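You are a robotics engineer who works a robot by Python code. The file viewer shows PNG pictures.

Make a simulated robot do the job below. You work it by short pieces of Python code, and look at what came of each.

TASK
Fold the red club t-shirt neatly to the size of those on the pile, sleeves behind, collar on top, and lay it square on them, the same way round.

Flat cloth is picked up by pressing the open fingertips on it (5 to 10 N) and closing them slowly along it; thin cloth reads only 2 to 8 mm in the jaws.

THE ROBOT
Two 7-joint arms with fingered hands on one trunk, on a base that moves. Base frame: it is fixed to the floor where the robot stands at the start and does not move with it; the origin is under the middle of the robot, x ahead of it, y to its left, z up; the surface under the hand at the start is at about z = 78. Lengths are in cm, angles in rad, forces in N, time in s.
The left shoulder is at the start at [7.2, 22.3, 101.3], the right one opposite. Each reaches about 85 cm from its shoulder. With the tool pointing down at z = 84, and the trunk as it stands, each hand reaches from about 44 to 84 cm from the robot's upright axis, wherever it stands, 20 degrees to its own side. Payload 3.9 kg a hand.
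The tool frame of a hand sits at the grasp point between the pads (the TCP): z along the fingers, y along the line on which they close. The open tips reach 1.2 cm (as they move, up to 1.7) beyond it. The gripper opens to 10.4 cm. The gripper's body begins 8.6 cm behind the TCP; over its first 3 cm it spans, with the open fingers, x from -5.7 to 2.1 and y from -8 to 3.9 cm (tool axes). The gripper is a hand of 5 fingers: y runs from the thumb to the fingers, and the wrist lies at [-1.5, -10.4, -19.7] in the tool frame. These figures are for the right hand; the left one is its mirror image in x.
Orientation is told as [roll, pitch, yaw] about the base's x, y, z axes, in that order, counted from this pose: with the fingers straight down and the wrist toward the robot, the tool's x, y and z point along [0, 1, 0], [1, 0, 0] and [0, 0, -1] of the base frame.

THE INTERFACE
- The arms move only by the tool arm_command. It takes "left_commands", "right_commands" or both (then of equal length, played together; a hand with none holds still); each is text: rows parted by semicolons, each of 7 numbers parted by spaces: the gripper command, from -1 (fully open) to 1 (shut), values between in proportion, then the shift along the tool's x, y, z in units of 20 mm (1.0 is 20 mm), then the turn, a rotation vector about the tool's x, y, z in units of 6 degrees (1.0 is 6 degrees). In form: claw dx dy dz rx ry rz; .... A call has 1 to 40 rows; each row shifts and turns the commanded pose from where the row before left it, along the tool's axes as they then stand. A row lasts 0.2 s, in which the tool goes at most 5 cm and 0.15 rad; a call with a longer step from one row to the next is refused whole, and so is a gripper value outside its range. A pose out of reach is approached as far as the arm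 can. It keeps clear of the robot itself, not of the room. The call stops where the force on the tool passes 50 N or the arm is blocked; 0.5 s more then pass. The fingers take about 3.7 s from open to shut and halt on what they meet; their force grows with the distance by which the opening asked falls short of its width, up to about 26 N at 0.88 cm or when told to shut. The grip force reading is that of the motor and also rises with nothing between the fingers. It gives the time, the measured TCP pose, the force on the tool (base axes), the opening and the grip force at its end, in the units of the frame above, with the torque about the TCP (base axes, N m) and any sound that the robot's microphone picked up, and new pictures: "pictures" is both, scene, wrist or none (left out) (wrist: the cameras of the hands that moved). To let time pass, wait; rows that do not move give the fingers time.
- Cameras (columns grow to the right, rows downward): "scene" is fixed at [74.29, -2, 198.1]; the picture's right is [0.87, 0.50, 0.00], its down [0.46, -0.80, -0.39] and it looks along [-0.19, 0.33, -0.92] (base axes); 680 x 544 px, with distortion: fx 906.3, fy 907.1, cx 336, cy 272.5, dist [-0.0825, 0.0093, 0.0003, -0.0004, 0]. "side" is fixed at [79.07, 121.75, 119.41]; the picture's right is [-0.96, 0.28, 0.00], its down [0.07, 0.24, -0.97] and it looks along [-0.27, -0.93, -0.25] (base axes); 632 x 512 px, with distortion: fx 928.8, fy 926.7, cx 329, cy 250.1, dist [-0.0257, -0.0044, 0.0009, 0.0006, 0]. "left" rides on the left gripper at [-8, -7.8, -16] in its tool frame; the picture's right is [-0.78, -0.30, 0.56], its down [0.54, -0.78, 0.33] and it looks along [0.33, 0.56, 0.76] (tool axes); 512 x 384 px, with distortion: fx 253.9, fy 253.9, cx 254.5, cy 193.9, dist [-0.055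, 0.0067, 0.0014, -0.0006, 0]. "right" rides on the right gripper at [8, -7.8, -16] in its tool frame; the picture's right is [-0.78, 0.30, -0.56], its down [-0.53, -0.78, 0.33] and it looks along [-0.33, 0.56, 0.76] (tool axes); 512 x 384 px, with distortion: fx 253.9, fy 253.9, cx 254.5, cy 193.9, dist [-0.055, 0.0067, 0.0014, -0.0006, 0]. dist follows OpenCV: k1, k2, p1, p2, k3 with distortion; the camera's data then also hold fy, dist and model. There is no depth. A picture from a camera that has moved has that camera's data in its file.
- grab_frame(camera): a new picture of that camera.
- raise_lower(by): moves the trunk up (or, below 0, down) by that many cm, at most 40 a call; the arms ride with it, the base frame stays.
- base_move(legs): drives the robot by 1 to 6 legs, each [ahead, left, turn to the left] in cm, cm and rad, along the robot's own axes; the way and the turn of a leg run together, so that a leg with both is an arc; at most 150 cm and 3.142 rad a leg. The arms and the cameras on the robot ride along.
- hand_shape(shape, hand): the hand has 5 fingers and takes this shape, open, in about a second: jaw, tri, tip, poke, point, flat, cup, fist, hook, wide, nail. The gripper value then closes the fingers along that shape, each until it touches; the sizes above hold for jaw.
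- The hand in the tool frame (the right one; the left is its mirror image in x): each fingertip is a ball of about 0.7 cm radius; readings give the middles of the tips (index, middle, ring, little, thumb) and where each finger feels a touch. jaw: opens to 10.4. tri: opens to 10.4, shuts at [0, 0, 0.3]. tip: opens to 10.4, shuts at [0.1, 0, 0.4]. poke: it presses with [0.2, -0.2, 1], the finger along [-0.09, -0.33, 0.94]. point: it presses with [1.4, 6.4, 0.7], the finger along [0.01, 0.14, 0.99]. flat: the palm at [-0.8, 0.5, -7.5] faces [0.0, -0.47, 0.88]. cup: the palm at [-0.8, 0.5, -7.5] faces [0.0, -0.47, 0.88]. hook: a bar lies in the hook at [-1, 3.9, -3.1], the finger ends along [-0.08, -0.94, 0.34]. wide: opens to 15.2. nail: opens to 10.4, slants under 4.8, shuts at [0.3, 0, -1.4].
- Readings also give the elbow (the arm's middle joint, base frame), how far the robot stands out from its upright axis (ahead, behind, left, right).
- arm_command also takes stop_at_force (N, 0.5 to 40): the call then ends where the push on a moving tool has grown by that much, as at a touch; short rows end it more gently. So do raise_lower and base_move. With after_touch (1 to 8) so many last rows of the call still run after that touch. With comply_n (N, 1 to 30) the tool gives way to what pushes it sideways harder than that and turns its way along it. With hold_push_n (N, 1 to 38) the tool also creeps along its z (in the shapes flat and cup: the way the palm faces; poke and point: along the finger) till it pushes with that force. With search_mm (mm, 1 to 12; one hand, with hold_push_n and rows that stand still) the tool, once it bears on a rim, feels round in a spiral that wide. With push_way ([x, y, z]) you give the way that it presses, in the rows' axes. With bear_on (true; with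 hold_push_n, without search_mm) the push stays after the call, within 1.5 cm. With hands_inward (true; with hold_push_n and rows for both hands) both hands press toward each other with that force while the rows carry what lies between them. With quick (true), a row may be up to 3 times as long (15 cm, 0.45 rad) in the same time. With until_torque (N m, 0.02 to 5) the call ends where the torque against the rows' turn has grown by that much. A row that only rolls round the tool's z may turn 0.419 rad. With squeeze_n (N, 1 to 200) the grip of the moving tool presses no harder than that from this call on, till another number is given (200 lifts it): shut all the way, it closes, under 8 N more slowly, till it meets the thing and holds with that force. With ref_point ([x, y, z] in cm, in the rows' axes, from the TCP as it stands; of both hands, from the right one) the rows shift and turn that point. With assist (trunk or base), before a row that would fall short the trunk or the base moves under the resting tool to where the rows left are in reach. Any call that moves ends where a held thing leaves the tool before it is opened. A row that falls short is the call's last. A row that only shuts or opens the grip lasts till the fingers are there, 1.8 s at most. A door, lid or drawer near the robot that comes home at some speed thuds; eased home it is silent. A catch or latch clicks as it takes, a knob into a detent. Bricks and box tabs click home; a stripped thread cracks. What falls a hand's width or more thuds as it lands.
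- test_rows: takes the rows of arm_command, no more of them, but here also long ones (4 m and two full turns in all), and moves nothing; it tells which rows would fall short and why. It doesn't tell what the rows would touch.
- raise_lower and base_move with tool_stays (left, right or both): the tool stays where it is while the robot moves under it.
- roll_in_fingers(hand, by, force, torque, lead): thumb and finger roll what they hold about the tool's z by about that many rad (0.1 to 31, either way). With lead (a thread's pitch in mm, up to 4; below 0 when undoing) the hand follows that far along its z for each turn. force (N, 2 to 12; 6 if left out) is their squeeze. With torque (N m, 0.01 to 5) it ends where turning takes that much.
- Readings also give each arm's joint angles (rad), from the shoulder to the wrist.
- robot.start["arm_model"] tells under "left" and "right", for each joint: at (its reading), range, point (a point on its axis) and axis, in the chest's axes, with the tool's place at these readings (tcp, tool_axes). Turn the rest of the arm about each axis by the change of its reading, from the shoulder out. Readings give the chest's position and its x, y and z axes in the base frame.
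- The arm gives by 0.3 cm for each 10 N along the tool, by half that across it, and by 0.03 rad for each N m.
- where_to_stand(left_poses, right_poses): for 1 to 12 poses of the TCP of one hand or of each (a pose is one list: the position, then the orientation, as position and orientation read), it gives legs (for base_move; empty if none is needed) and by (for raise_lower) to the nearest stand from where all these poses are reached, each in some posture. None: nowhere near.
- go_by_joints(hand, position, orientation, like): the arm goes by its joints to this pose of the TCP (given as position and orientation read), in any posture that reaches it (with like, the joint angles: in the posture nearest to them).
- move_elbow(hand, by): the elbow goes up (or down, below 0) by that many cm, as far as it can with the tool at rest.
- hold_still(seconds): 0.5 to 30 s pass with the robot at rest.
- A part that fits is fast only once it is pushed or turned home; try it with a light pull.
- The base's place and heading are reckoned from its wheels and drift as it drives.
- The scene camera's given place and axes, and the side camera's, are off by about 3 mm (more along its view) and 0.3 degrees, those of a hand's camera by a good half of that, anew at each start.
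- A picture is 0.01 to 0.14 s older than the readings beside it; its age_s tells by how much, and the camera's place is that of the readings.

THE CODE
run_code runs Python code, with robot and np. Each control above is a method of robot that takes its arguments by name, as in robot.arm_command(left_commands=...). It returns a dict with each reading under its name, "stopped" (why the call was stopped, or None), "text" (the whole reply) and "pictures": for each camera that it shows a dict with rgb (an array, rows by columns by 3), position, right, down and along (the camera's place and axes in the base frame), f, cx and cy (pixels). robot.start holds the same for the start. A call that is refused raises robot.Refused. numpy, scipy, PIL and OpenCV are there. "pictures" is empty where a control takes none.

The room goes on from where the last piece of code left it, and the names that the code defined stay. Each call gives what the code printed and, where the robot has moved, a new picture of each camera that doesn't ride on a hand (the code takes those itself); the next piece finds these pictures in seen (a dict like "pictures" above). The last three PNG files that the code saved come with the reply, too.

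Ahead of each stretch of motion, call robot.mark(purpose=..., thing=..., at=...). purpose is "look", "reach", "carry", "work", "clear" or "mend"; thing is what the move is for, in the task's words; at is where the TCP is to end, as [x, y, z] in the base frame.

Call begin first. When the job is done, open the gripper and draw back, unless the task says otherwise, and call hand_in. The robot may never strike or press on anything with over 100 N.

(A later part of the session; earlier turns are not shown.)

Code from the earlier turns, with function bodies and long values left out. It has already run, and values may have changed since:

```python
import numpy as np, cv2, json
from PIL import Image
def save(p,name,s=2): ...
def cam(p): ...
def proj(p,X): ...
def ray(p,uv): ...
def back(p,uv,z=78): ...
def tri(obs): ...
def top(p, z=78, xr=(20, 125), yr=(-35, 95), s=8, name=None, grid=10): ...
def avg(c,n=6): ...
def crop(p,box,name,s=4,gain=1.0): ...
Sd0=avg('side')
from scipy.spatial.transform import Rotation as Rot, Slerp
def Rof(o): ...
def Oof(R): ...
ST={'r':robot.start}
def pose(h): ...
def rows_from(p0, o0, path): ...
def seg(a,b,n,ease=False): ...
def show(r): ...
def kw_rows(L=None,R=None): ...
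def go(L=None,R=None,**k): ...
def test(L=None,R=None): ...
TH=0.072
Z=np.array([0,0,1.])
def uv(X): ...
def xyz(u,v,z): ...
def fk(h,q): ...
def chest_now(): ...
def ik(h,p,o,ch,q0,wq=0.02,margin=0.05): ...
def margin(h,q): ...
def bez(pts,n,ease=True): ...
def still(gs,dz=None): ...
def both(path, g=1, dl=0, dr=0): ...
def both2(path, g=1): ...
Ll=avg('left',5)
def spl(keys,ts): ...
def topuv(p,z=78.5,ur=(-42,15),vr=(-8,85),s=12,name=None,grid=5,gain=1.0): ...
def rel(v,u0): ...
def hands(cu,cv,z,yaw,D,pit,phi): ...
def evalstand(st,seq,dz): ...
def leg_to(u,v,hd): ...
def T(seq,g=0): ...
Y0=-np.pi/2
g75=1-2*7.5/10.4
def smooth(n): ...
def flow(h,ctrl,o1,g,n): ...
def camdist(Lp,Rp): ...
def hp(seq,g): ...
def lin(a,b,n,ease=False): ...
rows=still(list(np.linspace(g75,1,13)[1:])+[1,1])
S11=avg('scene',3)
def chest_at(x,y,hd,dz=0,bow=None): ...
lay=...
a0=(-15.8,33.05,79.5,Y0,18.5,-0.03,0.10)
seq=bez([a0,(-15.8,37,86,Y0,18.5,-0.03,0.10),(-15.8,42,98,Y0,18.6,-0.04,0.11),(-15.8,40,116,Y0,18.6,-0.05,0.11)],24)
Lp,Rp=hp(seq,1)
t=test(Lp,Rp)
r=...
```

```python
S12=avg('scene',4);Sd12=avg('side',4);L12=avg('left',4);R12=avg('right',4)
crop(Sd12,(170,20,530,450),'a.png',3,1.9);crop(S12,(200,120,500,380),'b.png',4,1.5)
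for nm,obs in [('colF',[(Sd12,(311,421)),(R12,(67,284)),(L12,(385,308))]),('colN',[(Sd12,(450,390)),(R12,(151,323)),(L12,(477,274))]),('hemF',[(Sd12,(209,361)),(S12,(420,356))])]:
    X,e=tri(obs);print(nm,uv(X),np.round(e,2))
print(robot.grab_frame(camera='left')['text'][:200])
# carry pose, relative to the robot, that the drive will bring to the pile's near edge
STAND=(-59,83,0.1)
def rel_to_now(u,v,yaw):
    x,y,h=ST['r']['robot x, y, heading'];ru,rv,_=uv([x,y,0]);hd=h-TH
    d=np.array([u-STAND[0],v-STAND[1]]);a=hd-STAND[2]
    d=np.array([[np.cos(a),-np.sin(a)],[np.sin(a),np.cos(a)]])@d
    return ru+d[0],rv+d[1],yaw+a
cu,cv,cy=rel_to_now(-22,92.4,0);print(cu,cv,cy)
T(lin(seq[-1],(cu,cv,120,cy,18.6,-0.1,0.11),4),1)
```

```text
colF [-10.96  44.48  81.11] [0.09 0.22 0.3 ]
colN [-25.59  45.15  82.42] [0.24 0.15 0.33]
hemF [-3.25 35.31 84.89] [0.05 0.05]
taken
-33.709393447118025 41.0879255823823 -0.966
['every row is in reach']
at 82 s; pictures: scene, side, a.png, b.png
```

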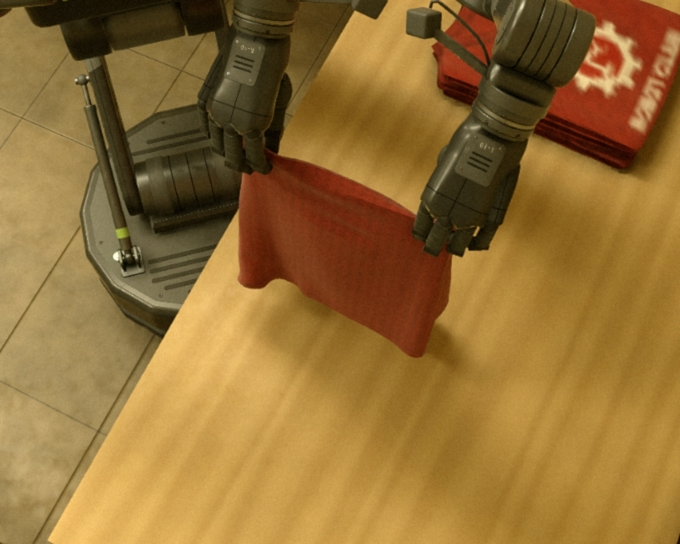

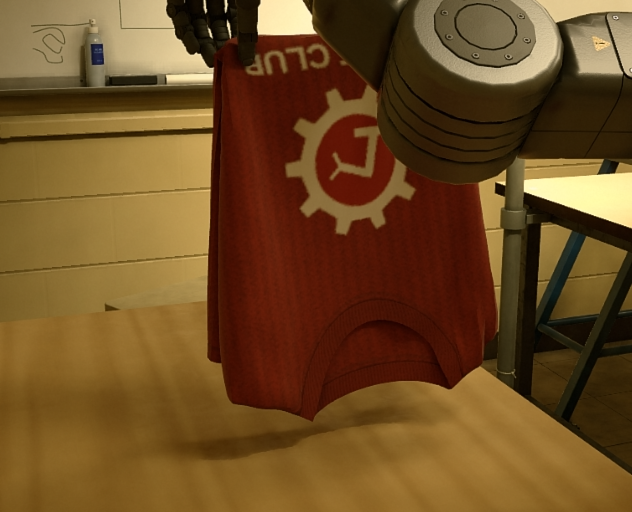

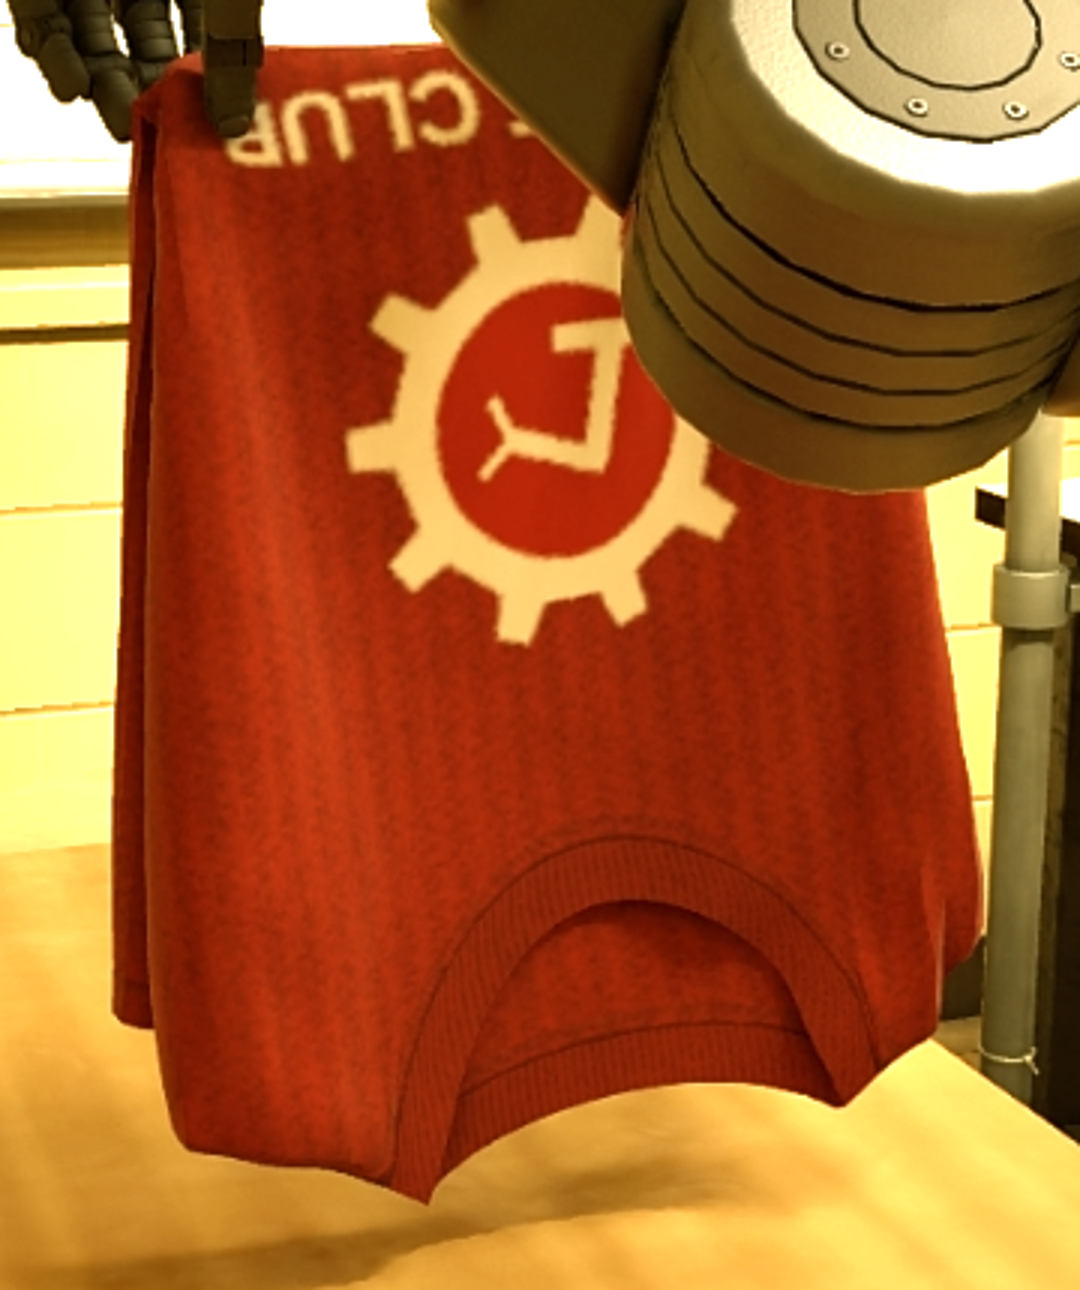

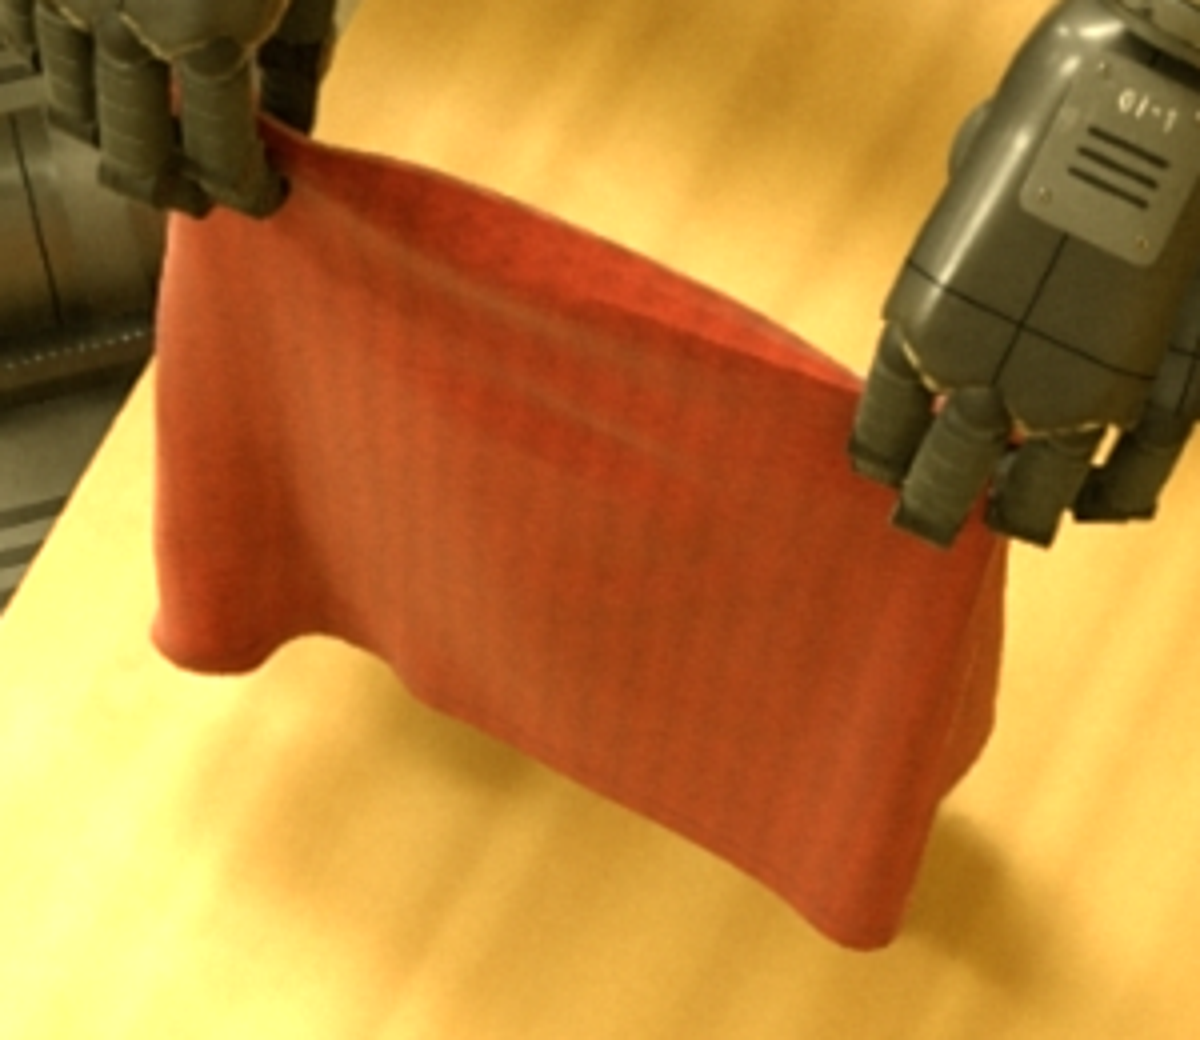

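```python
STAND=(-57,84,0.1)
cu,cv,cy=rel_to_now(-27,92.4,0);print(cu,cv,cy)
endp=(cu,cv,118,cy,18.6,0.0,0.11)
seq2=lin(seq[-1],endp,20,True)
Lp,Rp=hp(seq2,1);t=test(Lp,Rp)
lay=[(-27,92.4,113.5,0,18.6,0,0.11),(-15,92.4,108,0,18.6,0.05,0.11),(-2,92.4,97.5,0,18.6,0.15,0.11),(11.5,92.4,85.5,0,18.6,0.3,0.11),(11.5,92.4,85.5,0,18.6,0.45,0.11),(14,92.4,86,0,18.6,0.3,0.11)]
for dz in [12,7,0,-3]:
    R_=evalstand(STAND,lay,dz);print(dz,' | '.join(' '.join('%.1f/%.2f'%o[:2] for o in R_[h]) for h in R_),[o[2].round(0).tolist() for o in R_['left'][:3]])
```

```text
-38.51217316905779 46.27765649472489 -0.966
every row is in reach
left fingertips at the last pose, as now bent (base frame): [[38.0, 47.0, 117.5], [38.9, 48.1, 117.3], [40.1, 49.7, 117.5], [41.4, 50.6, 118.6], [37.0, 48.7, 117.7]]
right fingertips at the last pose, as now bent (base frame): [[24.2, 35.9, 117.6], [23.0, 35.1, 117.5], [21.4, 34.4, 117.5], [20.2, 33.2, 118.6], [22.9, 37.1, 118.0]]
12 0.0/0.11 0.0/0.42 0.0/0.75 2.2/0.35 5.6/0.35 4.8/0.35 | 0.0/0.21 0.0/0.44 0.0/0.76 0.0/0.31 3.5/0.35 2.7/0.35 [[20.0, 130.0, 124.0], [25.0, 128.0, 122.0], [32.0, 123.0, 116.0]]
7 0.0/0.22 0.0/0.46 0.0/0.67 0.0/0.37 3.5/0.37 2.7/0.37 | 0.0/0.32 0.0/0.49 0.0/0.67 0.0/0.54 7.1/0.05 0.0/0.21 [[21.0, 129.0, 122.0], [26.0, 128.0, 119.0], [33.0, 124.0, 113.0]]
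0 0.0/0.18 0.0/0.37 0.0/0.55 0.0/0.65 0.0/0.21 0.0/0.43 | 0.0/0.19 0.0/0.35 0.0/0.55 0.0/0.65 0.0/0.52 0.0/0.56 [[24.0, 128.0, 118.0], [28.0, 127.0, 115.0], [35.0, 124.0, 110.0]]
-3 0.0/0.11 0.0/0.30 0.0/0.49 0.0/0.60 0.0/0.46 0.0/0.57 | 0.0/0.11 0.0/0.28 0.0/0.49 0.0/0.64 0.0/0.52 0.0/0.61 [[25.0, 127.0, 116.0], [29.0, 127.0, 113.0], [36.0, 125.0, 108.0]]
at 82 s; pictures: scene, side
```

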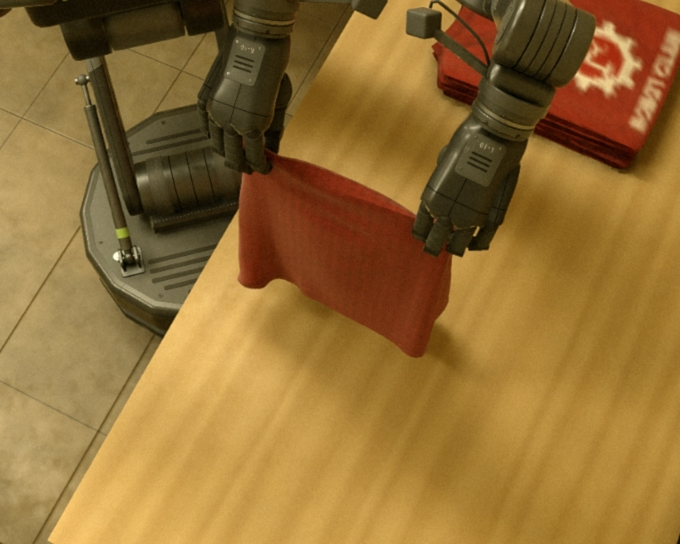

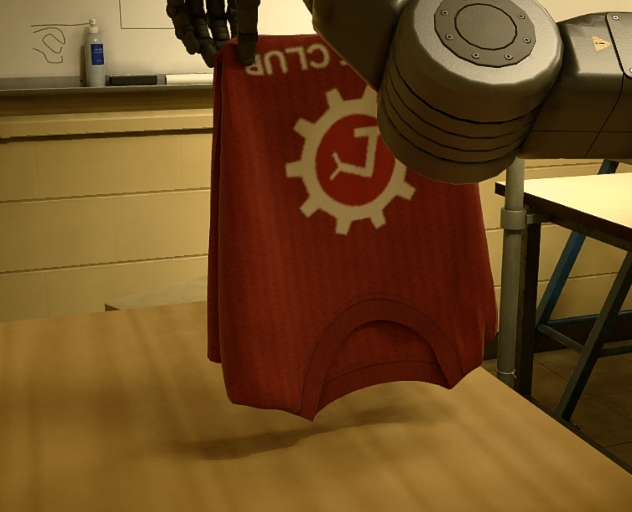

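```python
robot.mark(purpose='carry',thing='red club t-shirt',at=[float(x) for x in hands(-27,92.4,118,0,18.6,0,0.11)[1][0]])
r=go(Lp,Rp);print([l for l in r['text'].split('\n') if 'reach' in l or 'joint' in l or 'elbow' in l or 'stands' in l])
lg=leg_to(*STAND);print(lg)
r=robot.base_move(legs=[lg]);show(r);print([l for l in r['text'].split('\n') if 'reach' in l or 'joint' in l or 'elbow' in l or 'stands' in l or 'robot' in l])
print(uv(r['left_position']),uv(r['right_position']))
L13=avg('left',3);R13=avg('right',3);save(L13,'a.png');save(R13,'b.png')
```

```text
t 87.1 stopped: None
left [37.54, 48.43, 117.8] [-0.11, -0.009, -0.895] F [-0.8, -0.7, -1.1] w 0.66 gf 25.9
right [22.93, 36.82, 117.98] [0.113, -0.004, -0.899] F [1.0, 1.2, -0.4] w 1.06 gf 26.2
['left_joint angles: [2.012, 0.89, -1.019, 2.302, 1.705, -1.792, 1.381]', 'left_elbow: [53.9, 77.3, 124.1]', 'right_joint angles: [2.436, 0.51, -1.438, 2.208, -1.346, 1.628, -1.276]', 'right_elbow: [-5.5, 19.0, 136.5]', "left joints allow a turn about the tool's z of: [3.84, -2.443]", "right joints allow a turn about the tool's z of: [5.061, -1.571]", 'stands out: [37.0, 39.0, 54.0, 43.0]']
[-1.6396683512529906, 19.323402310384836, 0.966]
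t 90.7 stopped: None
left [38.45, 98.11, 117.79] [-0.108, -0.009, 0.051] F [-0.4, -1.2, -0.9] w 0.62 gf 25.1
right [39.29, 79.5, 117.98] [0.113, -0.004, 0.047] F [-0.3, 1.1, -0.2] w 0.55 gf 26.3
['left_joint angles: [2.012, 0.888, -1.019, 2.302, 1.705, -1.792, 1.382]', 'left_elbow: [24.6, 128.3, 124.1]', 'right_joint angles: [2.436, 0.51, -1.438, 2.206, -1.346, 1.628, -1.276]', 'right_elbow: [37.1, 46.0, 136.5]', 'robot x, y, heading: [9.14, 79.12, 0.151]', 'stands out: [37.0, 39.0, 54.0, 43.0]']
[-26.4  101.02 117.79] [-26.9   82.4  117.98]
at 91 s; pictures: scene, side, a.png, b.png
```

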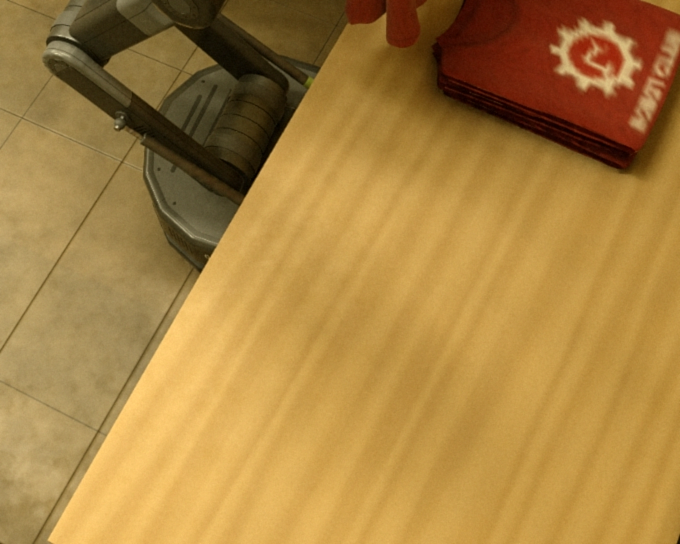

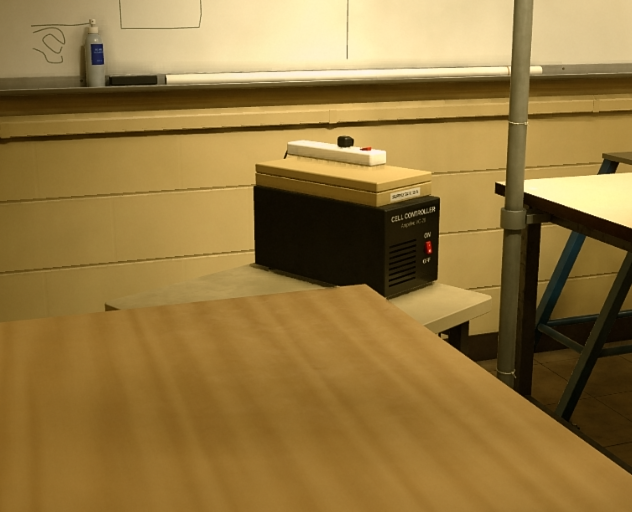

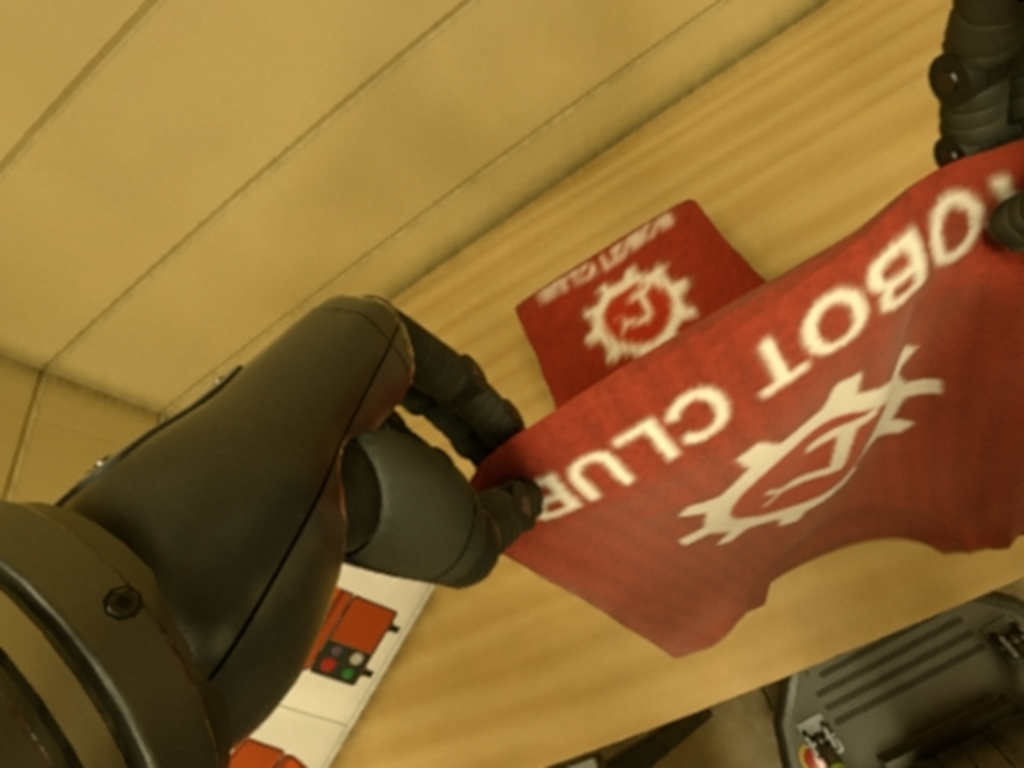

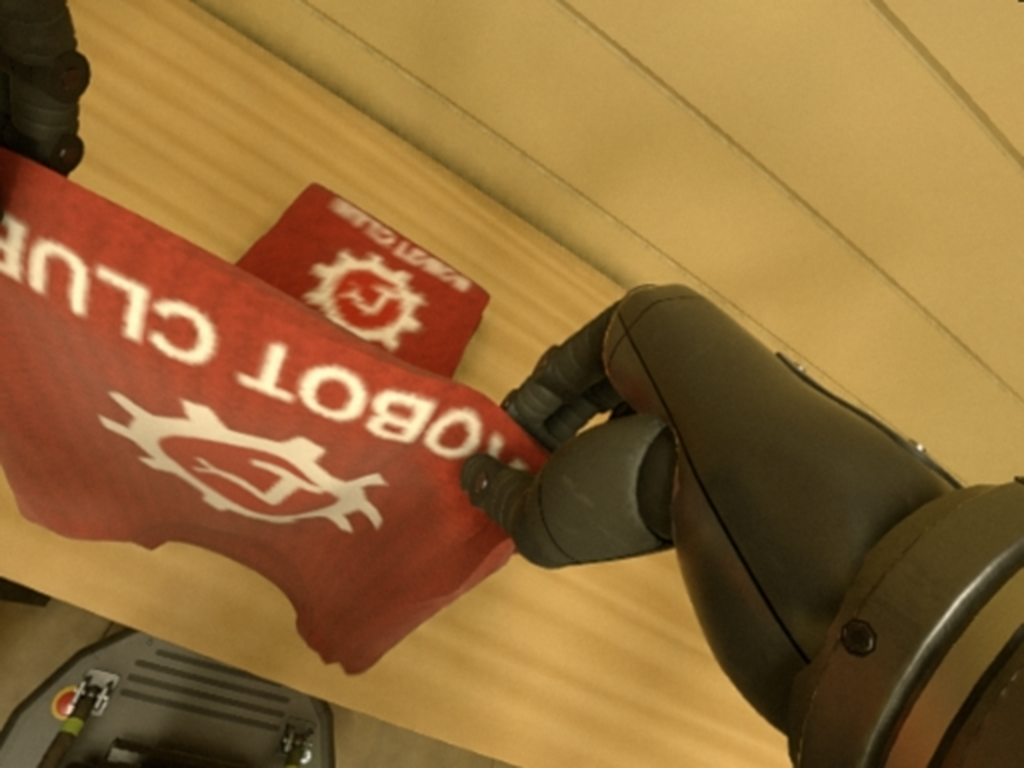

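```python
L13=avg('left',5);R13=avg('right',5);S13=avg('scene',4)
a=topuv(L13,z=83,ur=(-12,20),vr=(72,112),s=16,gain=1.3);b=topuv(R13,z=83,ur=(-12,20),vr=(72,112),s=16,gain=1.3)
Image.fromarray(np.hstack([a,b])).save('a.png')
crop(S13,(320,0,480,100),'b.png',7,1.6)
crop(L13,(100,260,260,384),'c.png',6,1.2)
print(tri([(Ll,(130.5,364.5)),(L13,(174,336))]))
for q in [(216,293),(165,383),(174,336)]: print([back(L13,q,z)[0].round(0).tolist() for z in (78,90,100)])
```

```text
(array([ 38.71958079, 102.06500031, 119.74566485]), [np.float64(5.688147616351988), np.float64(5.688147616351995)])
[[49.0, 130.0, 78.0], [45.0, 121.0, 90.0], [42.0, 115.0, 100.0]]
[[33.0, 149.0, 78.0], [32.0, 137.0, 90.0], [32.0, 127.0, 100.0]]
[[42.0, 145.0, 78.0], [40.0, 134.0, 90.0], [38.0, 124.0, 100.0]]
at 92 s; pictures: a.png, b.png, c.png
```

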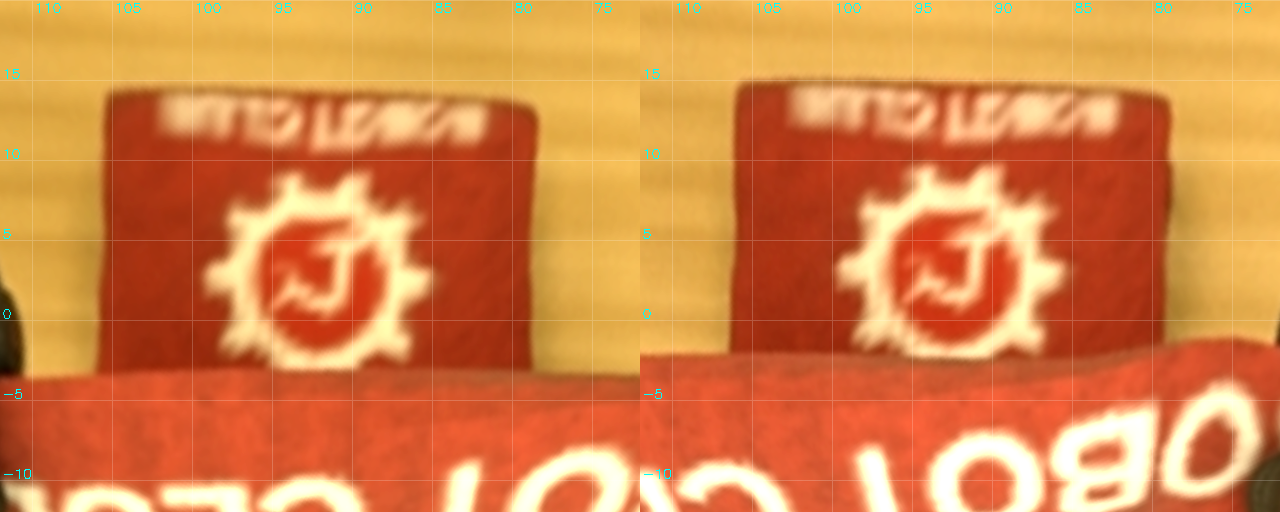

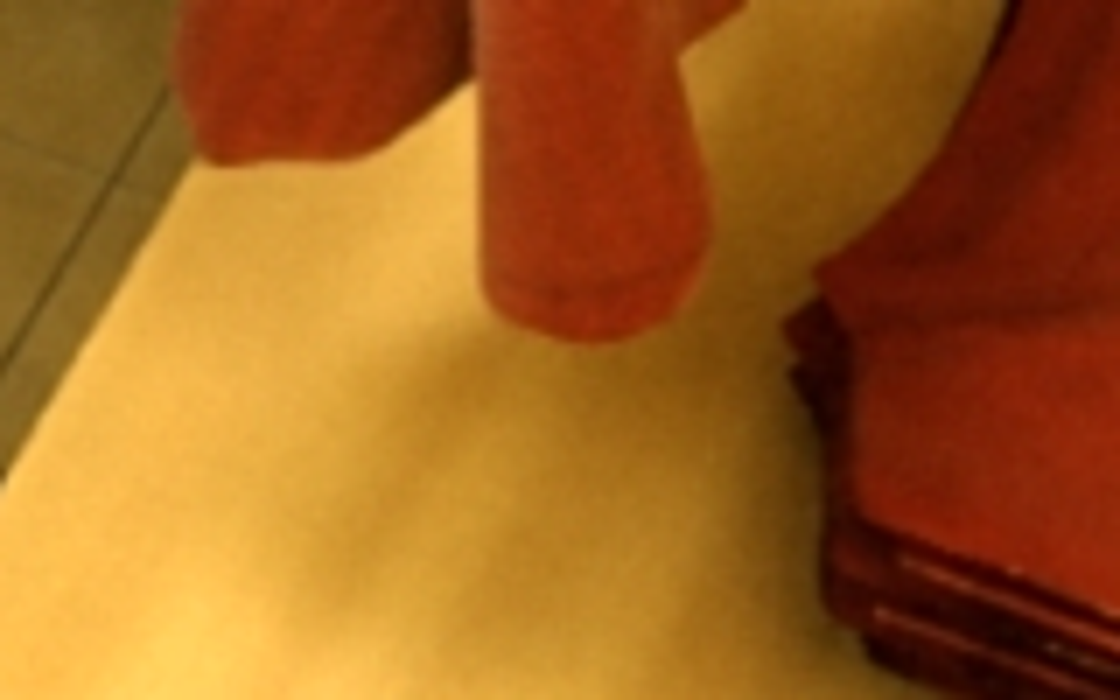

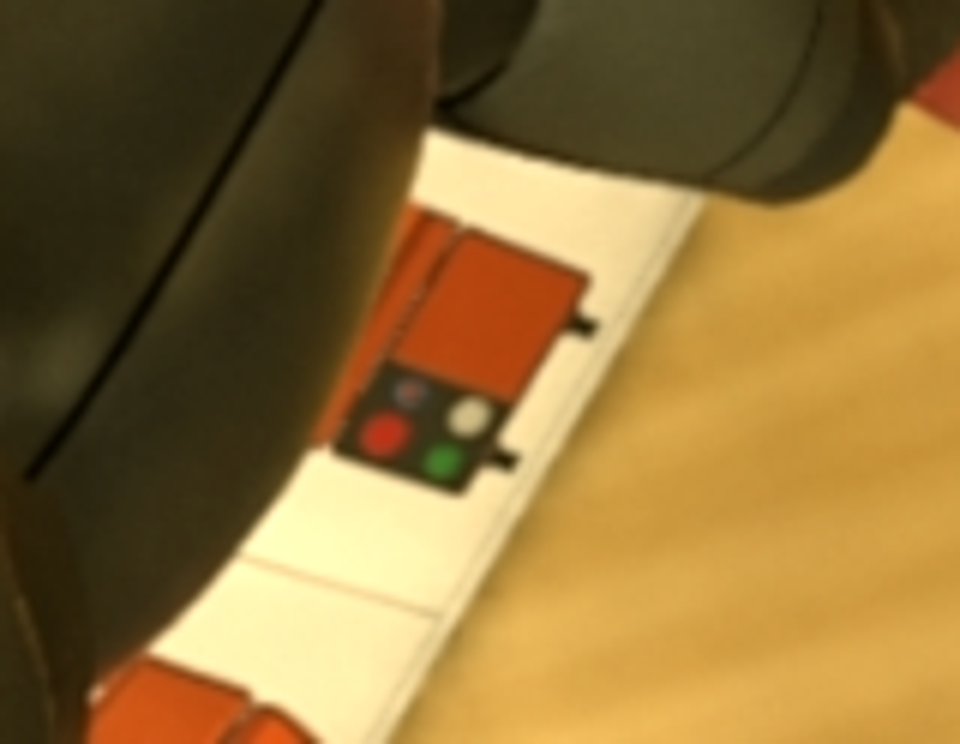

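```python
crop(L13,(240,220,512,350),'a.png',4,1.3);crop(R13,(0,220,272,350),'b.png',4,1.3)
ws=[(-26.6,91.7,117.9,-0.025,18.6,0,0.11)]
for nm,obs in [('colL',[(L13,(382,302)),(R13,(77,274))]),('colR',[(L13,(474,276)),(R13,(151,324))]),('shL',[(L13,(338,328)),(R13,(11,257))]),('shR',[(R13,(178,336)),(S13,(349,23))])]:
    X,e=tri(obs);print(nm,uv(X),np.round(e,2))
print('hemR',uv(back(S13,(403,48),87.3)),uv(back(S13,(421,30),87.3)),uv(back(S13,(389,40),87.3)))
```

```text
colL [-30.94  96.39  85.55] [0.31 0.31]
colR [-33.3   81.85  82.24] [0.07 0.07]
shL [-32.28 103.98  90.37] [0.07 0.07]
shR [-33.7   77.74  87.49] [0.08 0.08]
hemR [[-24.48  77.22  87.3 ]] [[-23.38  81.43  87.3 ]] [[-26.96  77.64  87.3 ]]
at 92 s; pictures: a.png, b.png
```

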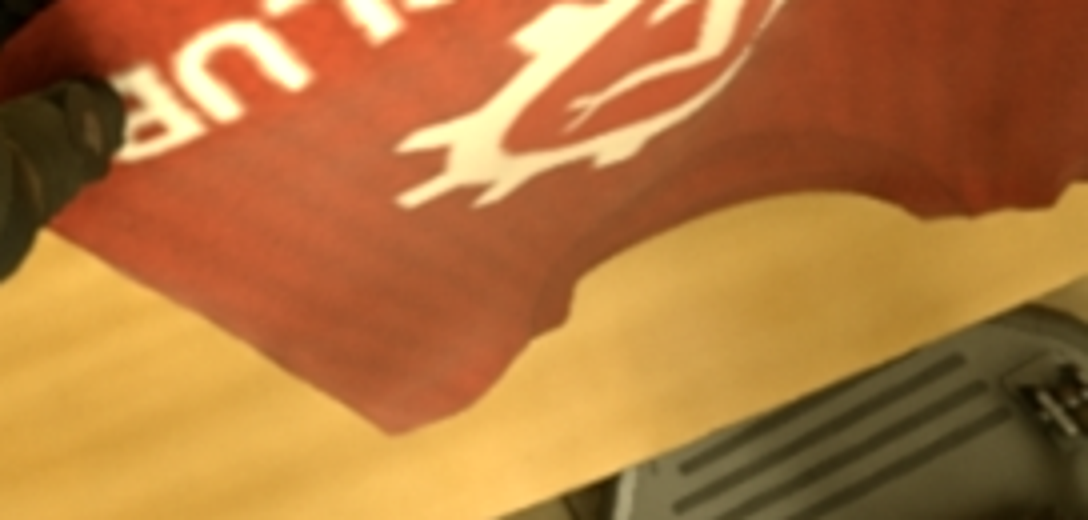

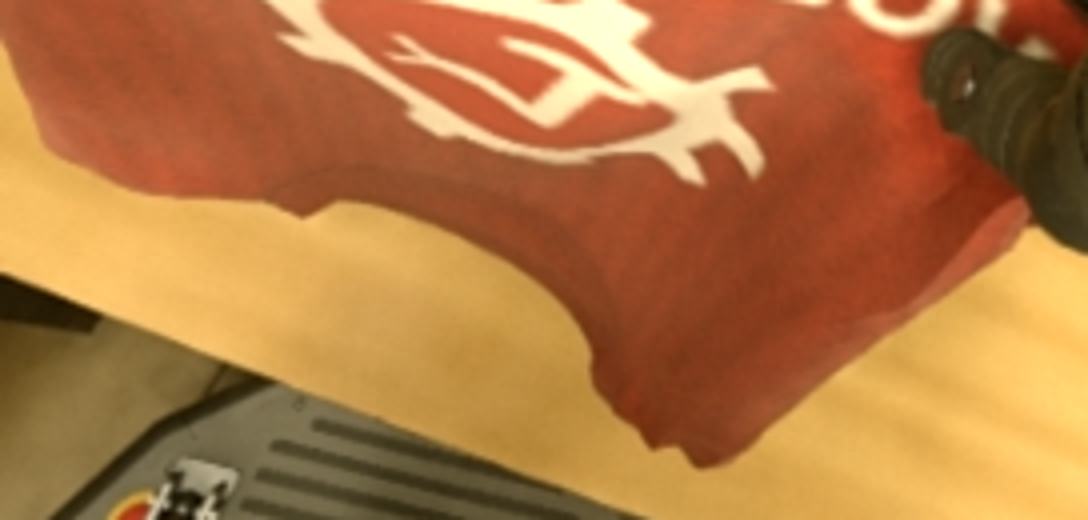

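```python
k0=(-26.65,91.7,117.9,-0.025,18.6,0,0.11)
keys=[k0,(-25.3,93.3,113.0,-0.025,18.6,0.02,0.11),(-19.8,93.4,110.5,-0.025,18.6,0.04,0.11),(-13,93.2,106.5,-0.025,18.6,0.07,0.11),(-7,93.0,101.8,-0.025,18.6,0.1,0.11)]
seq3=spl(keys,[0,8,14,20,28]);print(np.round(seq3,1)[:,[0,2]].tolist())
def tilt(Lp,Rp,d):
    w=np.minimum(1,np.arange(1,len(Lp)+1)/6)
    return [(p+Z*d*x,o,g) for (p,o,g),x in zip(Lp,w)],[(p-Z*d*x,o,g) for (p,o,g),x in zip(Rp,w)]
Lp,Rp=tilt(*hp(seq3,1),0.15);t=test(Lp,Rp)
if 'every row' in t['text']:
    robot.mark(purpose='carry',thing='red club t-shirt',at=[float(x) for x in hands(11.5,92.5,85.5,-0.02,18.6,0.3,0.11)[1][0]])
    r=go(Lp,Rp);print([l for l in r['text'].split('\n') if 'reach' in l or 'joint' in l or 'elbow' in l])
    L14=avg('left',3);R14=avg('right',3);S14=avg('scene',3);save(L14,'a.png');save(R14,'b.png');crop(S14,(380,0,680,200),'c.png',4,1.5)
```

```text
[[-26.7, 117.8], [-26.7, 117.4], [-26.6, 116.8], [-26.6, 116.1], [-26.4, 115.3], [-26.2, 114.5], [-25.8, 113.7], [-25.3, 113.0], [-24.6, 112.4], [-23.9, 112.0], [-22.9, 111.6], [-22.0, 111.3], [-20.9, 110.9], [-19.8, 110.5], [-18.7, 110.0], [-17.6, 109.4], [-16.4, 108.8], [-15.3, 108.1], [-14.1, 107.3], [-13.0, 106.5], [-11.9, 105.7], [-10.8, 104.8], [-9.8, 104.1], [-8.9, 103.3], [-8.1, 102.7], [-7.5, 102.2], [-7.1, 101.9], [-7.0, 101.8]]
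every row is in reach
left fingertips at the last pose, as now bent (base frame): [[59.2, 100.4, 101.5], [59.0, 101.8, 101.3], [58.5, 103.6, 101.5], [58.5, 105.2, 102.6], [57.4, 100.8, 101.9]]
right fingertips at the last pose, as now bent (base frame): [[60.3, 82.7, 101.0], [59.7, 81.2, 101.1], [59.5, 79.6, 101.2], [59.9, 77.9, 102.3], [58.6, 82.9, 101.6]]
t 98.6 stopped: None
left [57.95, 100.71, 101.97] [-0.113, 0.096, 0.042] F [-0.5, -1.0, -1.2] w 0.6 gf 25.8
right [58.9, 82.27, 101.62] [0.105, 0.1, 0.044] F [-0.7, 1.1, -0.3] w 0.5 gf 26.0
['left_joint angles: [1.597, 0.768, -1.29, 1.838, 1.223, -1.426, 0.986]', 'left_elbow: [29.9, 126.1, 114.7]', 'right_joint angles: [1.995, 0.463, -1.792, 1.822, -1.812, 1.292, -1.581]', 'right_elbow: [44.9, 48.6, 125.4]', "left joints allow a turn about the tool's z of: [2.269, -2.443]", "right joints allow a turn about the tool's z of: [2.269, -1.047]"]
at 99 s; pictures: scene, side, a.png, b.png, c.png
```

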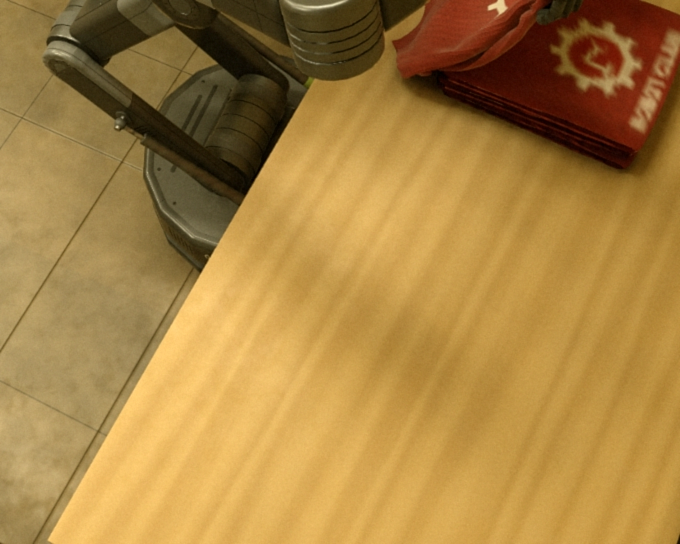

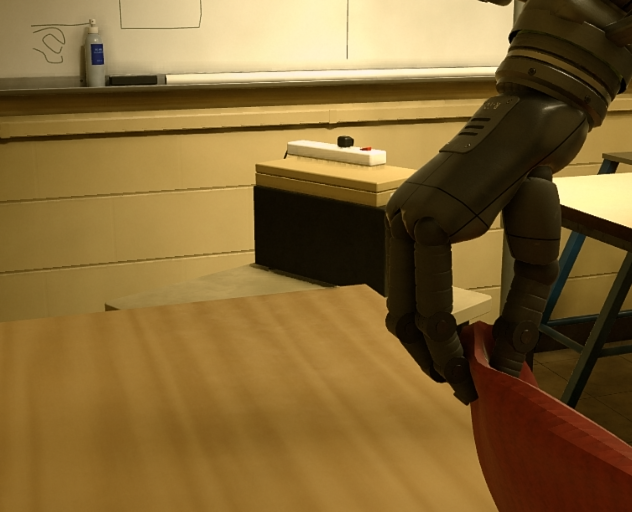

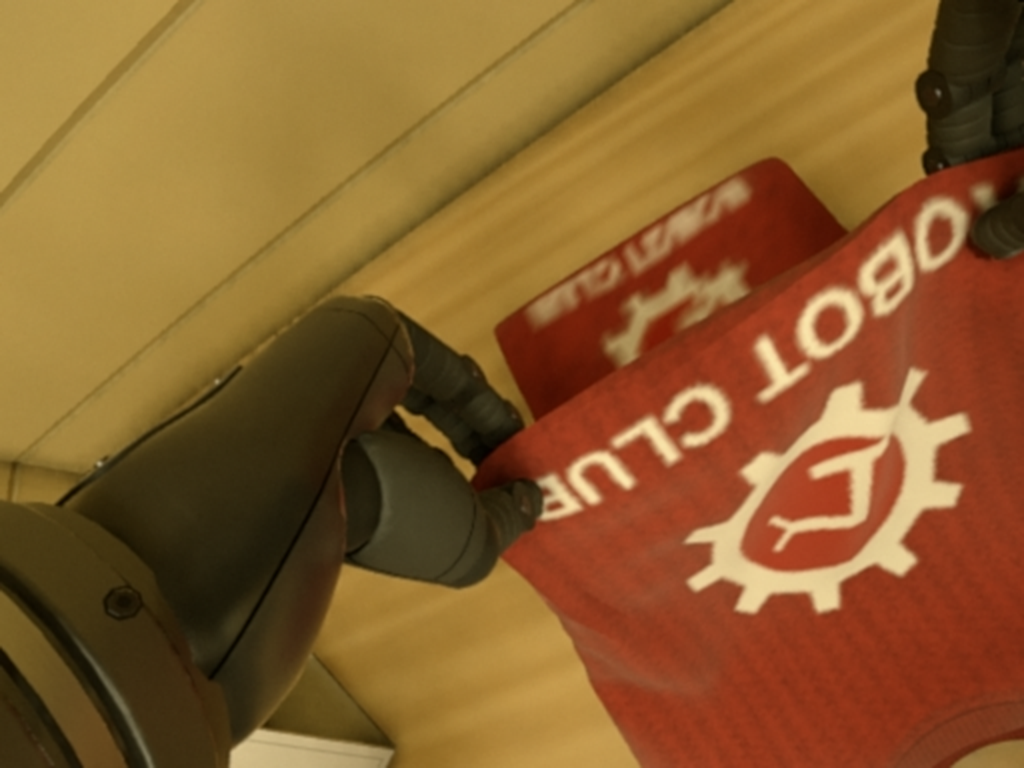

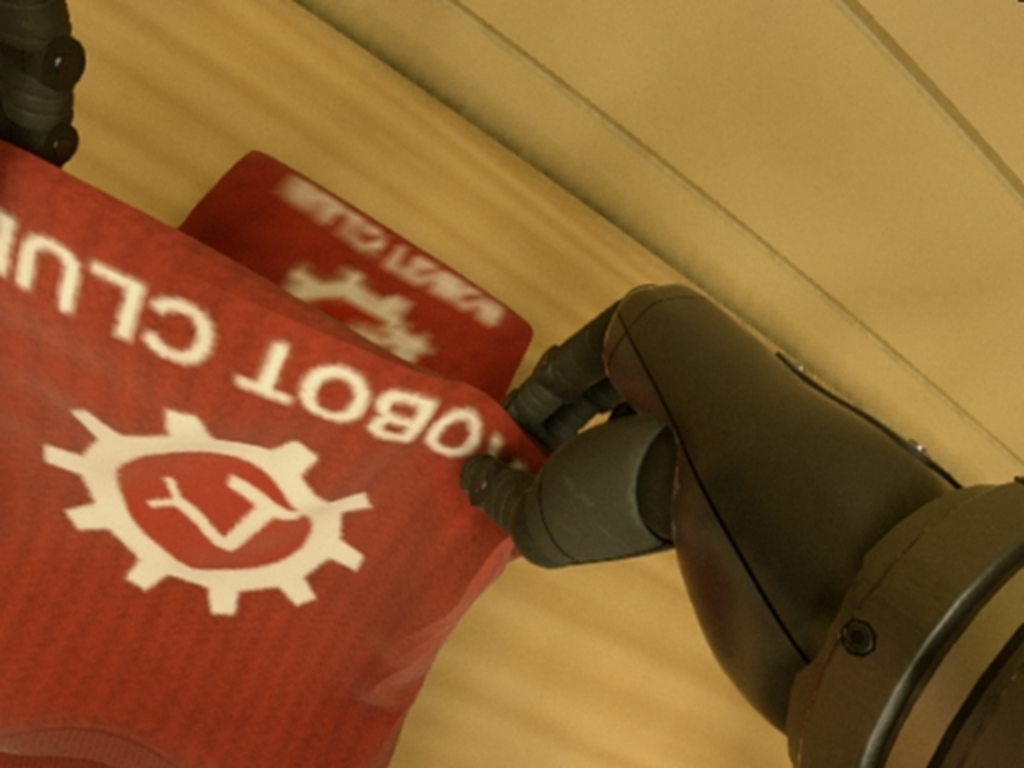

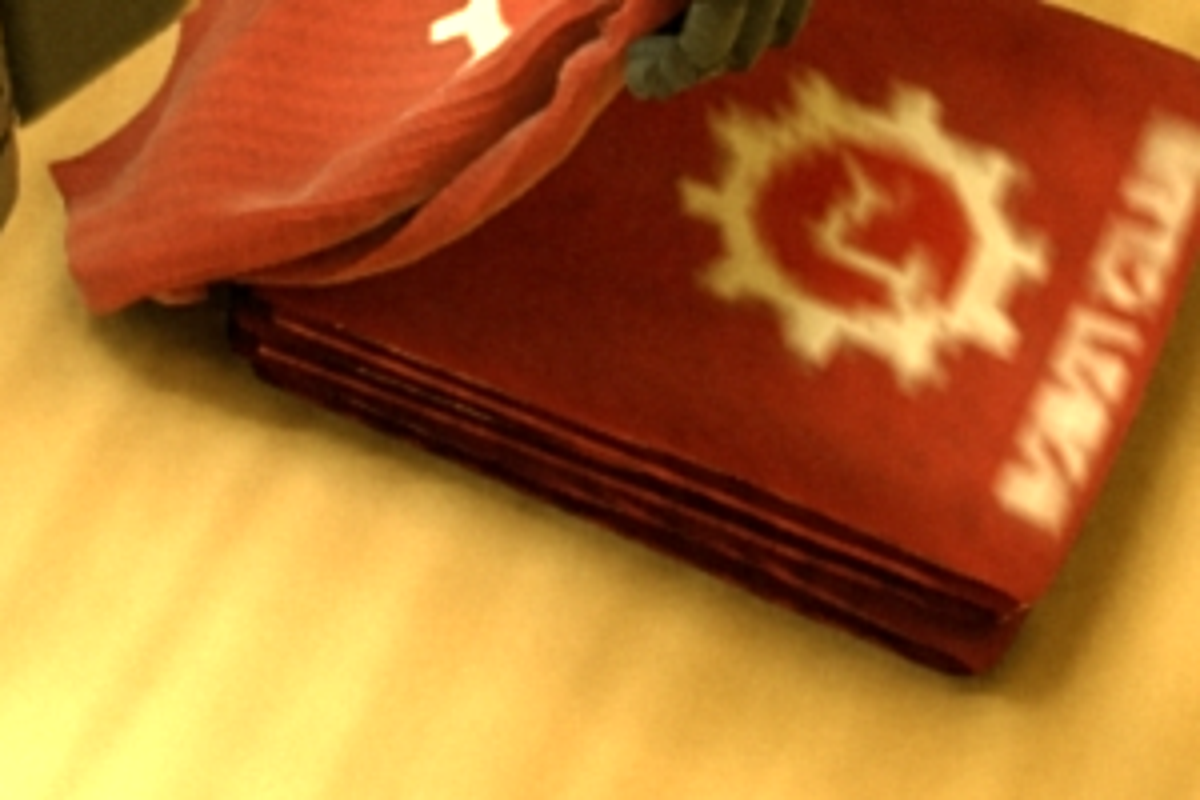

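```python
print('shoulderR',uv(back(S14,(403,78),83.3)),'hemR',uv(back(S14,(428,75),82.5)),'colR',uv(back(S14,(393,41),83.5)))
foot=back(L14,(197,375),78)[0];print('foot',foot.round(1),'side',back(L14,(158,328),78).round(1))
# edge of the leaning panel: plane through L14's view of it, cut with Ll's ray to its top corner
C,D=ray(L14,[(197,375),(128,366)]);nrm=np.cross(D[0],D[1]);C2,D2=ray(Ll,(135,358));tt=nrm@(C-C2)/(nrm@D2[0]);print('top corner',(C2+tt*D2[0]).round(1))
robot.mark(purpose='carry',thing='red club t-shirt',at=[float(x) for x in hands(11.5,92.5,85.5,-0.02,18.6,0.3,0.11)[1][0]])
r=robot.raise_lower(by=-11,tool_stays='both',stop_at_force=15);show(r);print([l for l in r['text'].split('\n') if 'reach' in l or 'joint' in l or 'elbow' in l or 'chest' in l or 'trunk' in l])
```

```text
shoulderR [[-23.21  74.98  83.3 ]] hemR [[-20.16  77.68  82.5 ]] colR [[-27.32  80.45  83.5 ]]
foot [ 49.1 128.5  78. ] side [[ 58.9 135.7  78. ]]
top corner [ 58.8 136.2 100.6]
t 106.2 stopped: None
left [57.9, 100.76, 102.03] [-0.112, 0.096, 0.044] F [-0.1, -1.0, -0.9] w 0.6 gf 25.9
right [58.85, 82.21, 101.7] [0.106, 0.1, 0.044] F [-0.7, 1.1, -0.2] w 0.5 gf 26.3
['left_joint angles: [1.932, 0.735, -1.136, 1.831, 1.417, -1.681, 0.997]', 'left_elbow: [34.0, 125.9, 107.9]', 'right_joint angles: [2.309, 0.478, -1.602, 1.808, -1.587, 1.508, -1.658]', 'right_elbow: [46.3, 48.4, 118.3]', 'trunk travel left (down, up): [-15.6, 23.5]', 'chest position: [11.93, 79.3, 103.65]', 'chest axes: [[0.9695, 0.1448, -0.1979], [-0.1479, 0.989, -0.0006], [0.1956, 0.0298, 0.9802]]']
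at 106 s; pictures: scene, side
```

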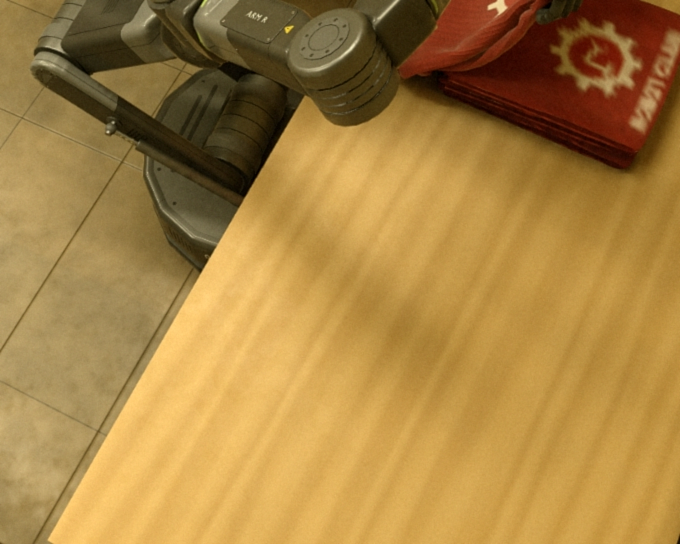

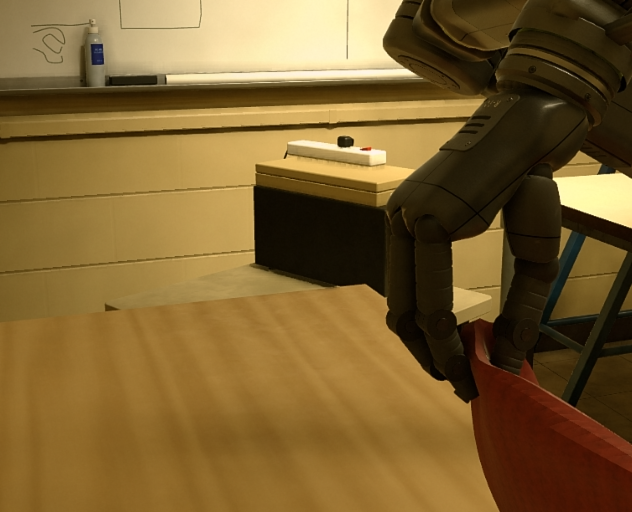

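```python
L15=avg('left',4);R15=avg('right',4);S15=avg('scene',4)
crop(L15,(240,160,512,384),'a.png',4,1.3);crop(R15,(0,160,272,384),'b.png',4,1.3)
a=topuv(L15,z=85,ur=(-30,20),vr=(70,114),s=14,gain=1.3);b=topuv(R15,z=85,ur=(-30,20),vr=(70,114),s=14,gain=1.3)
Image.fromarray(np.hstack([a,b])).save('c.png')
```

```text
at 107 s; pictures: a.png, b.png, c.png
```

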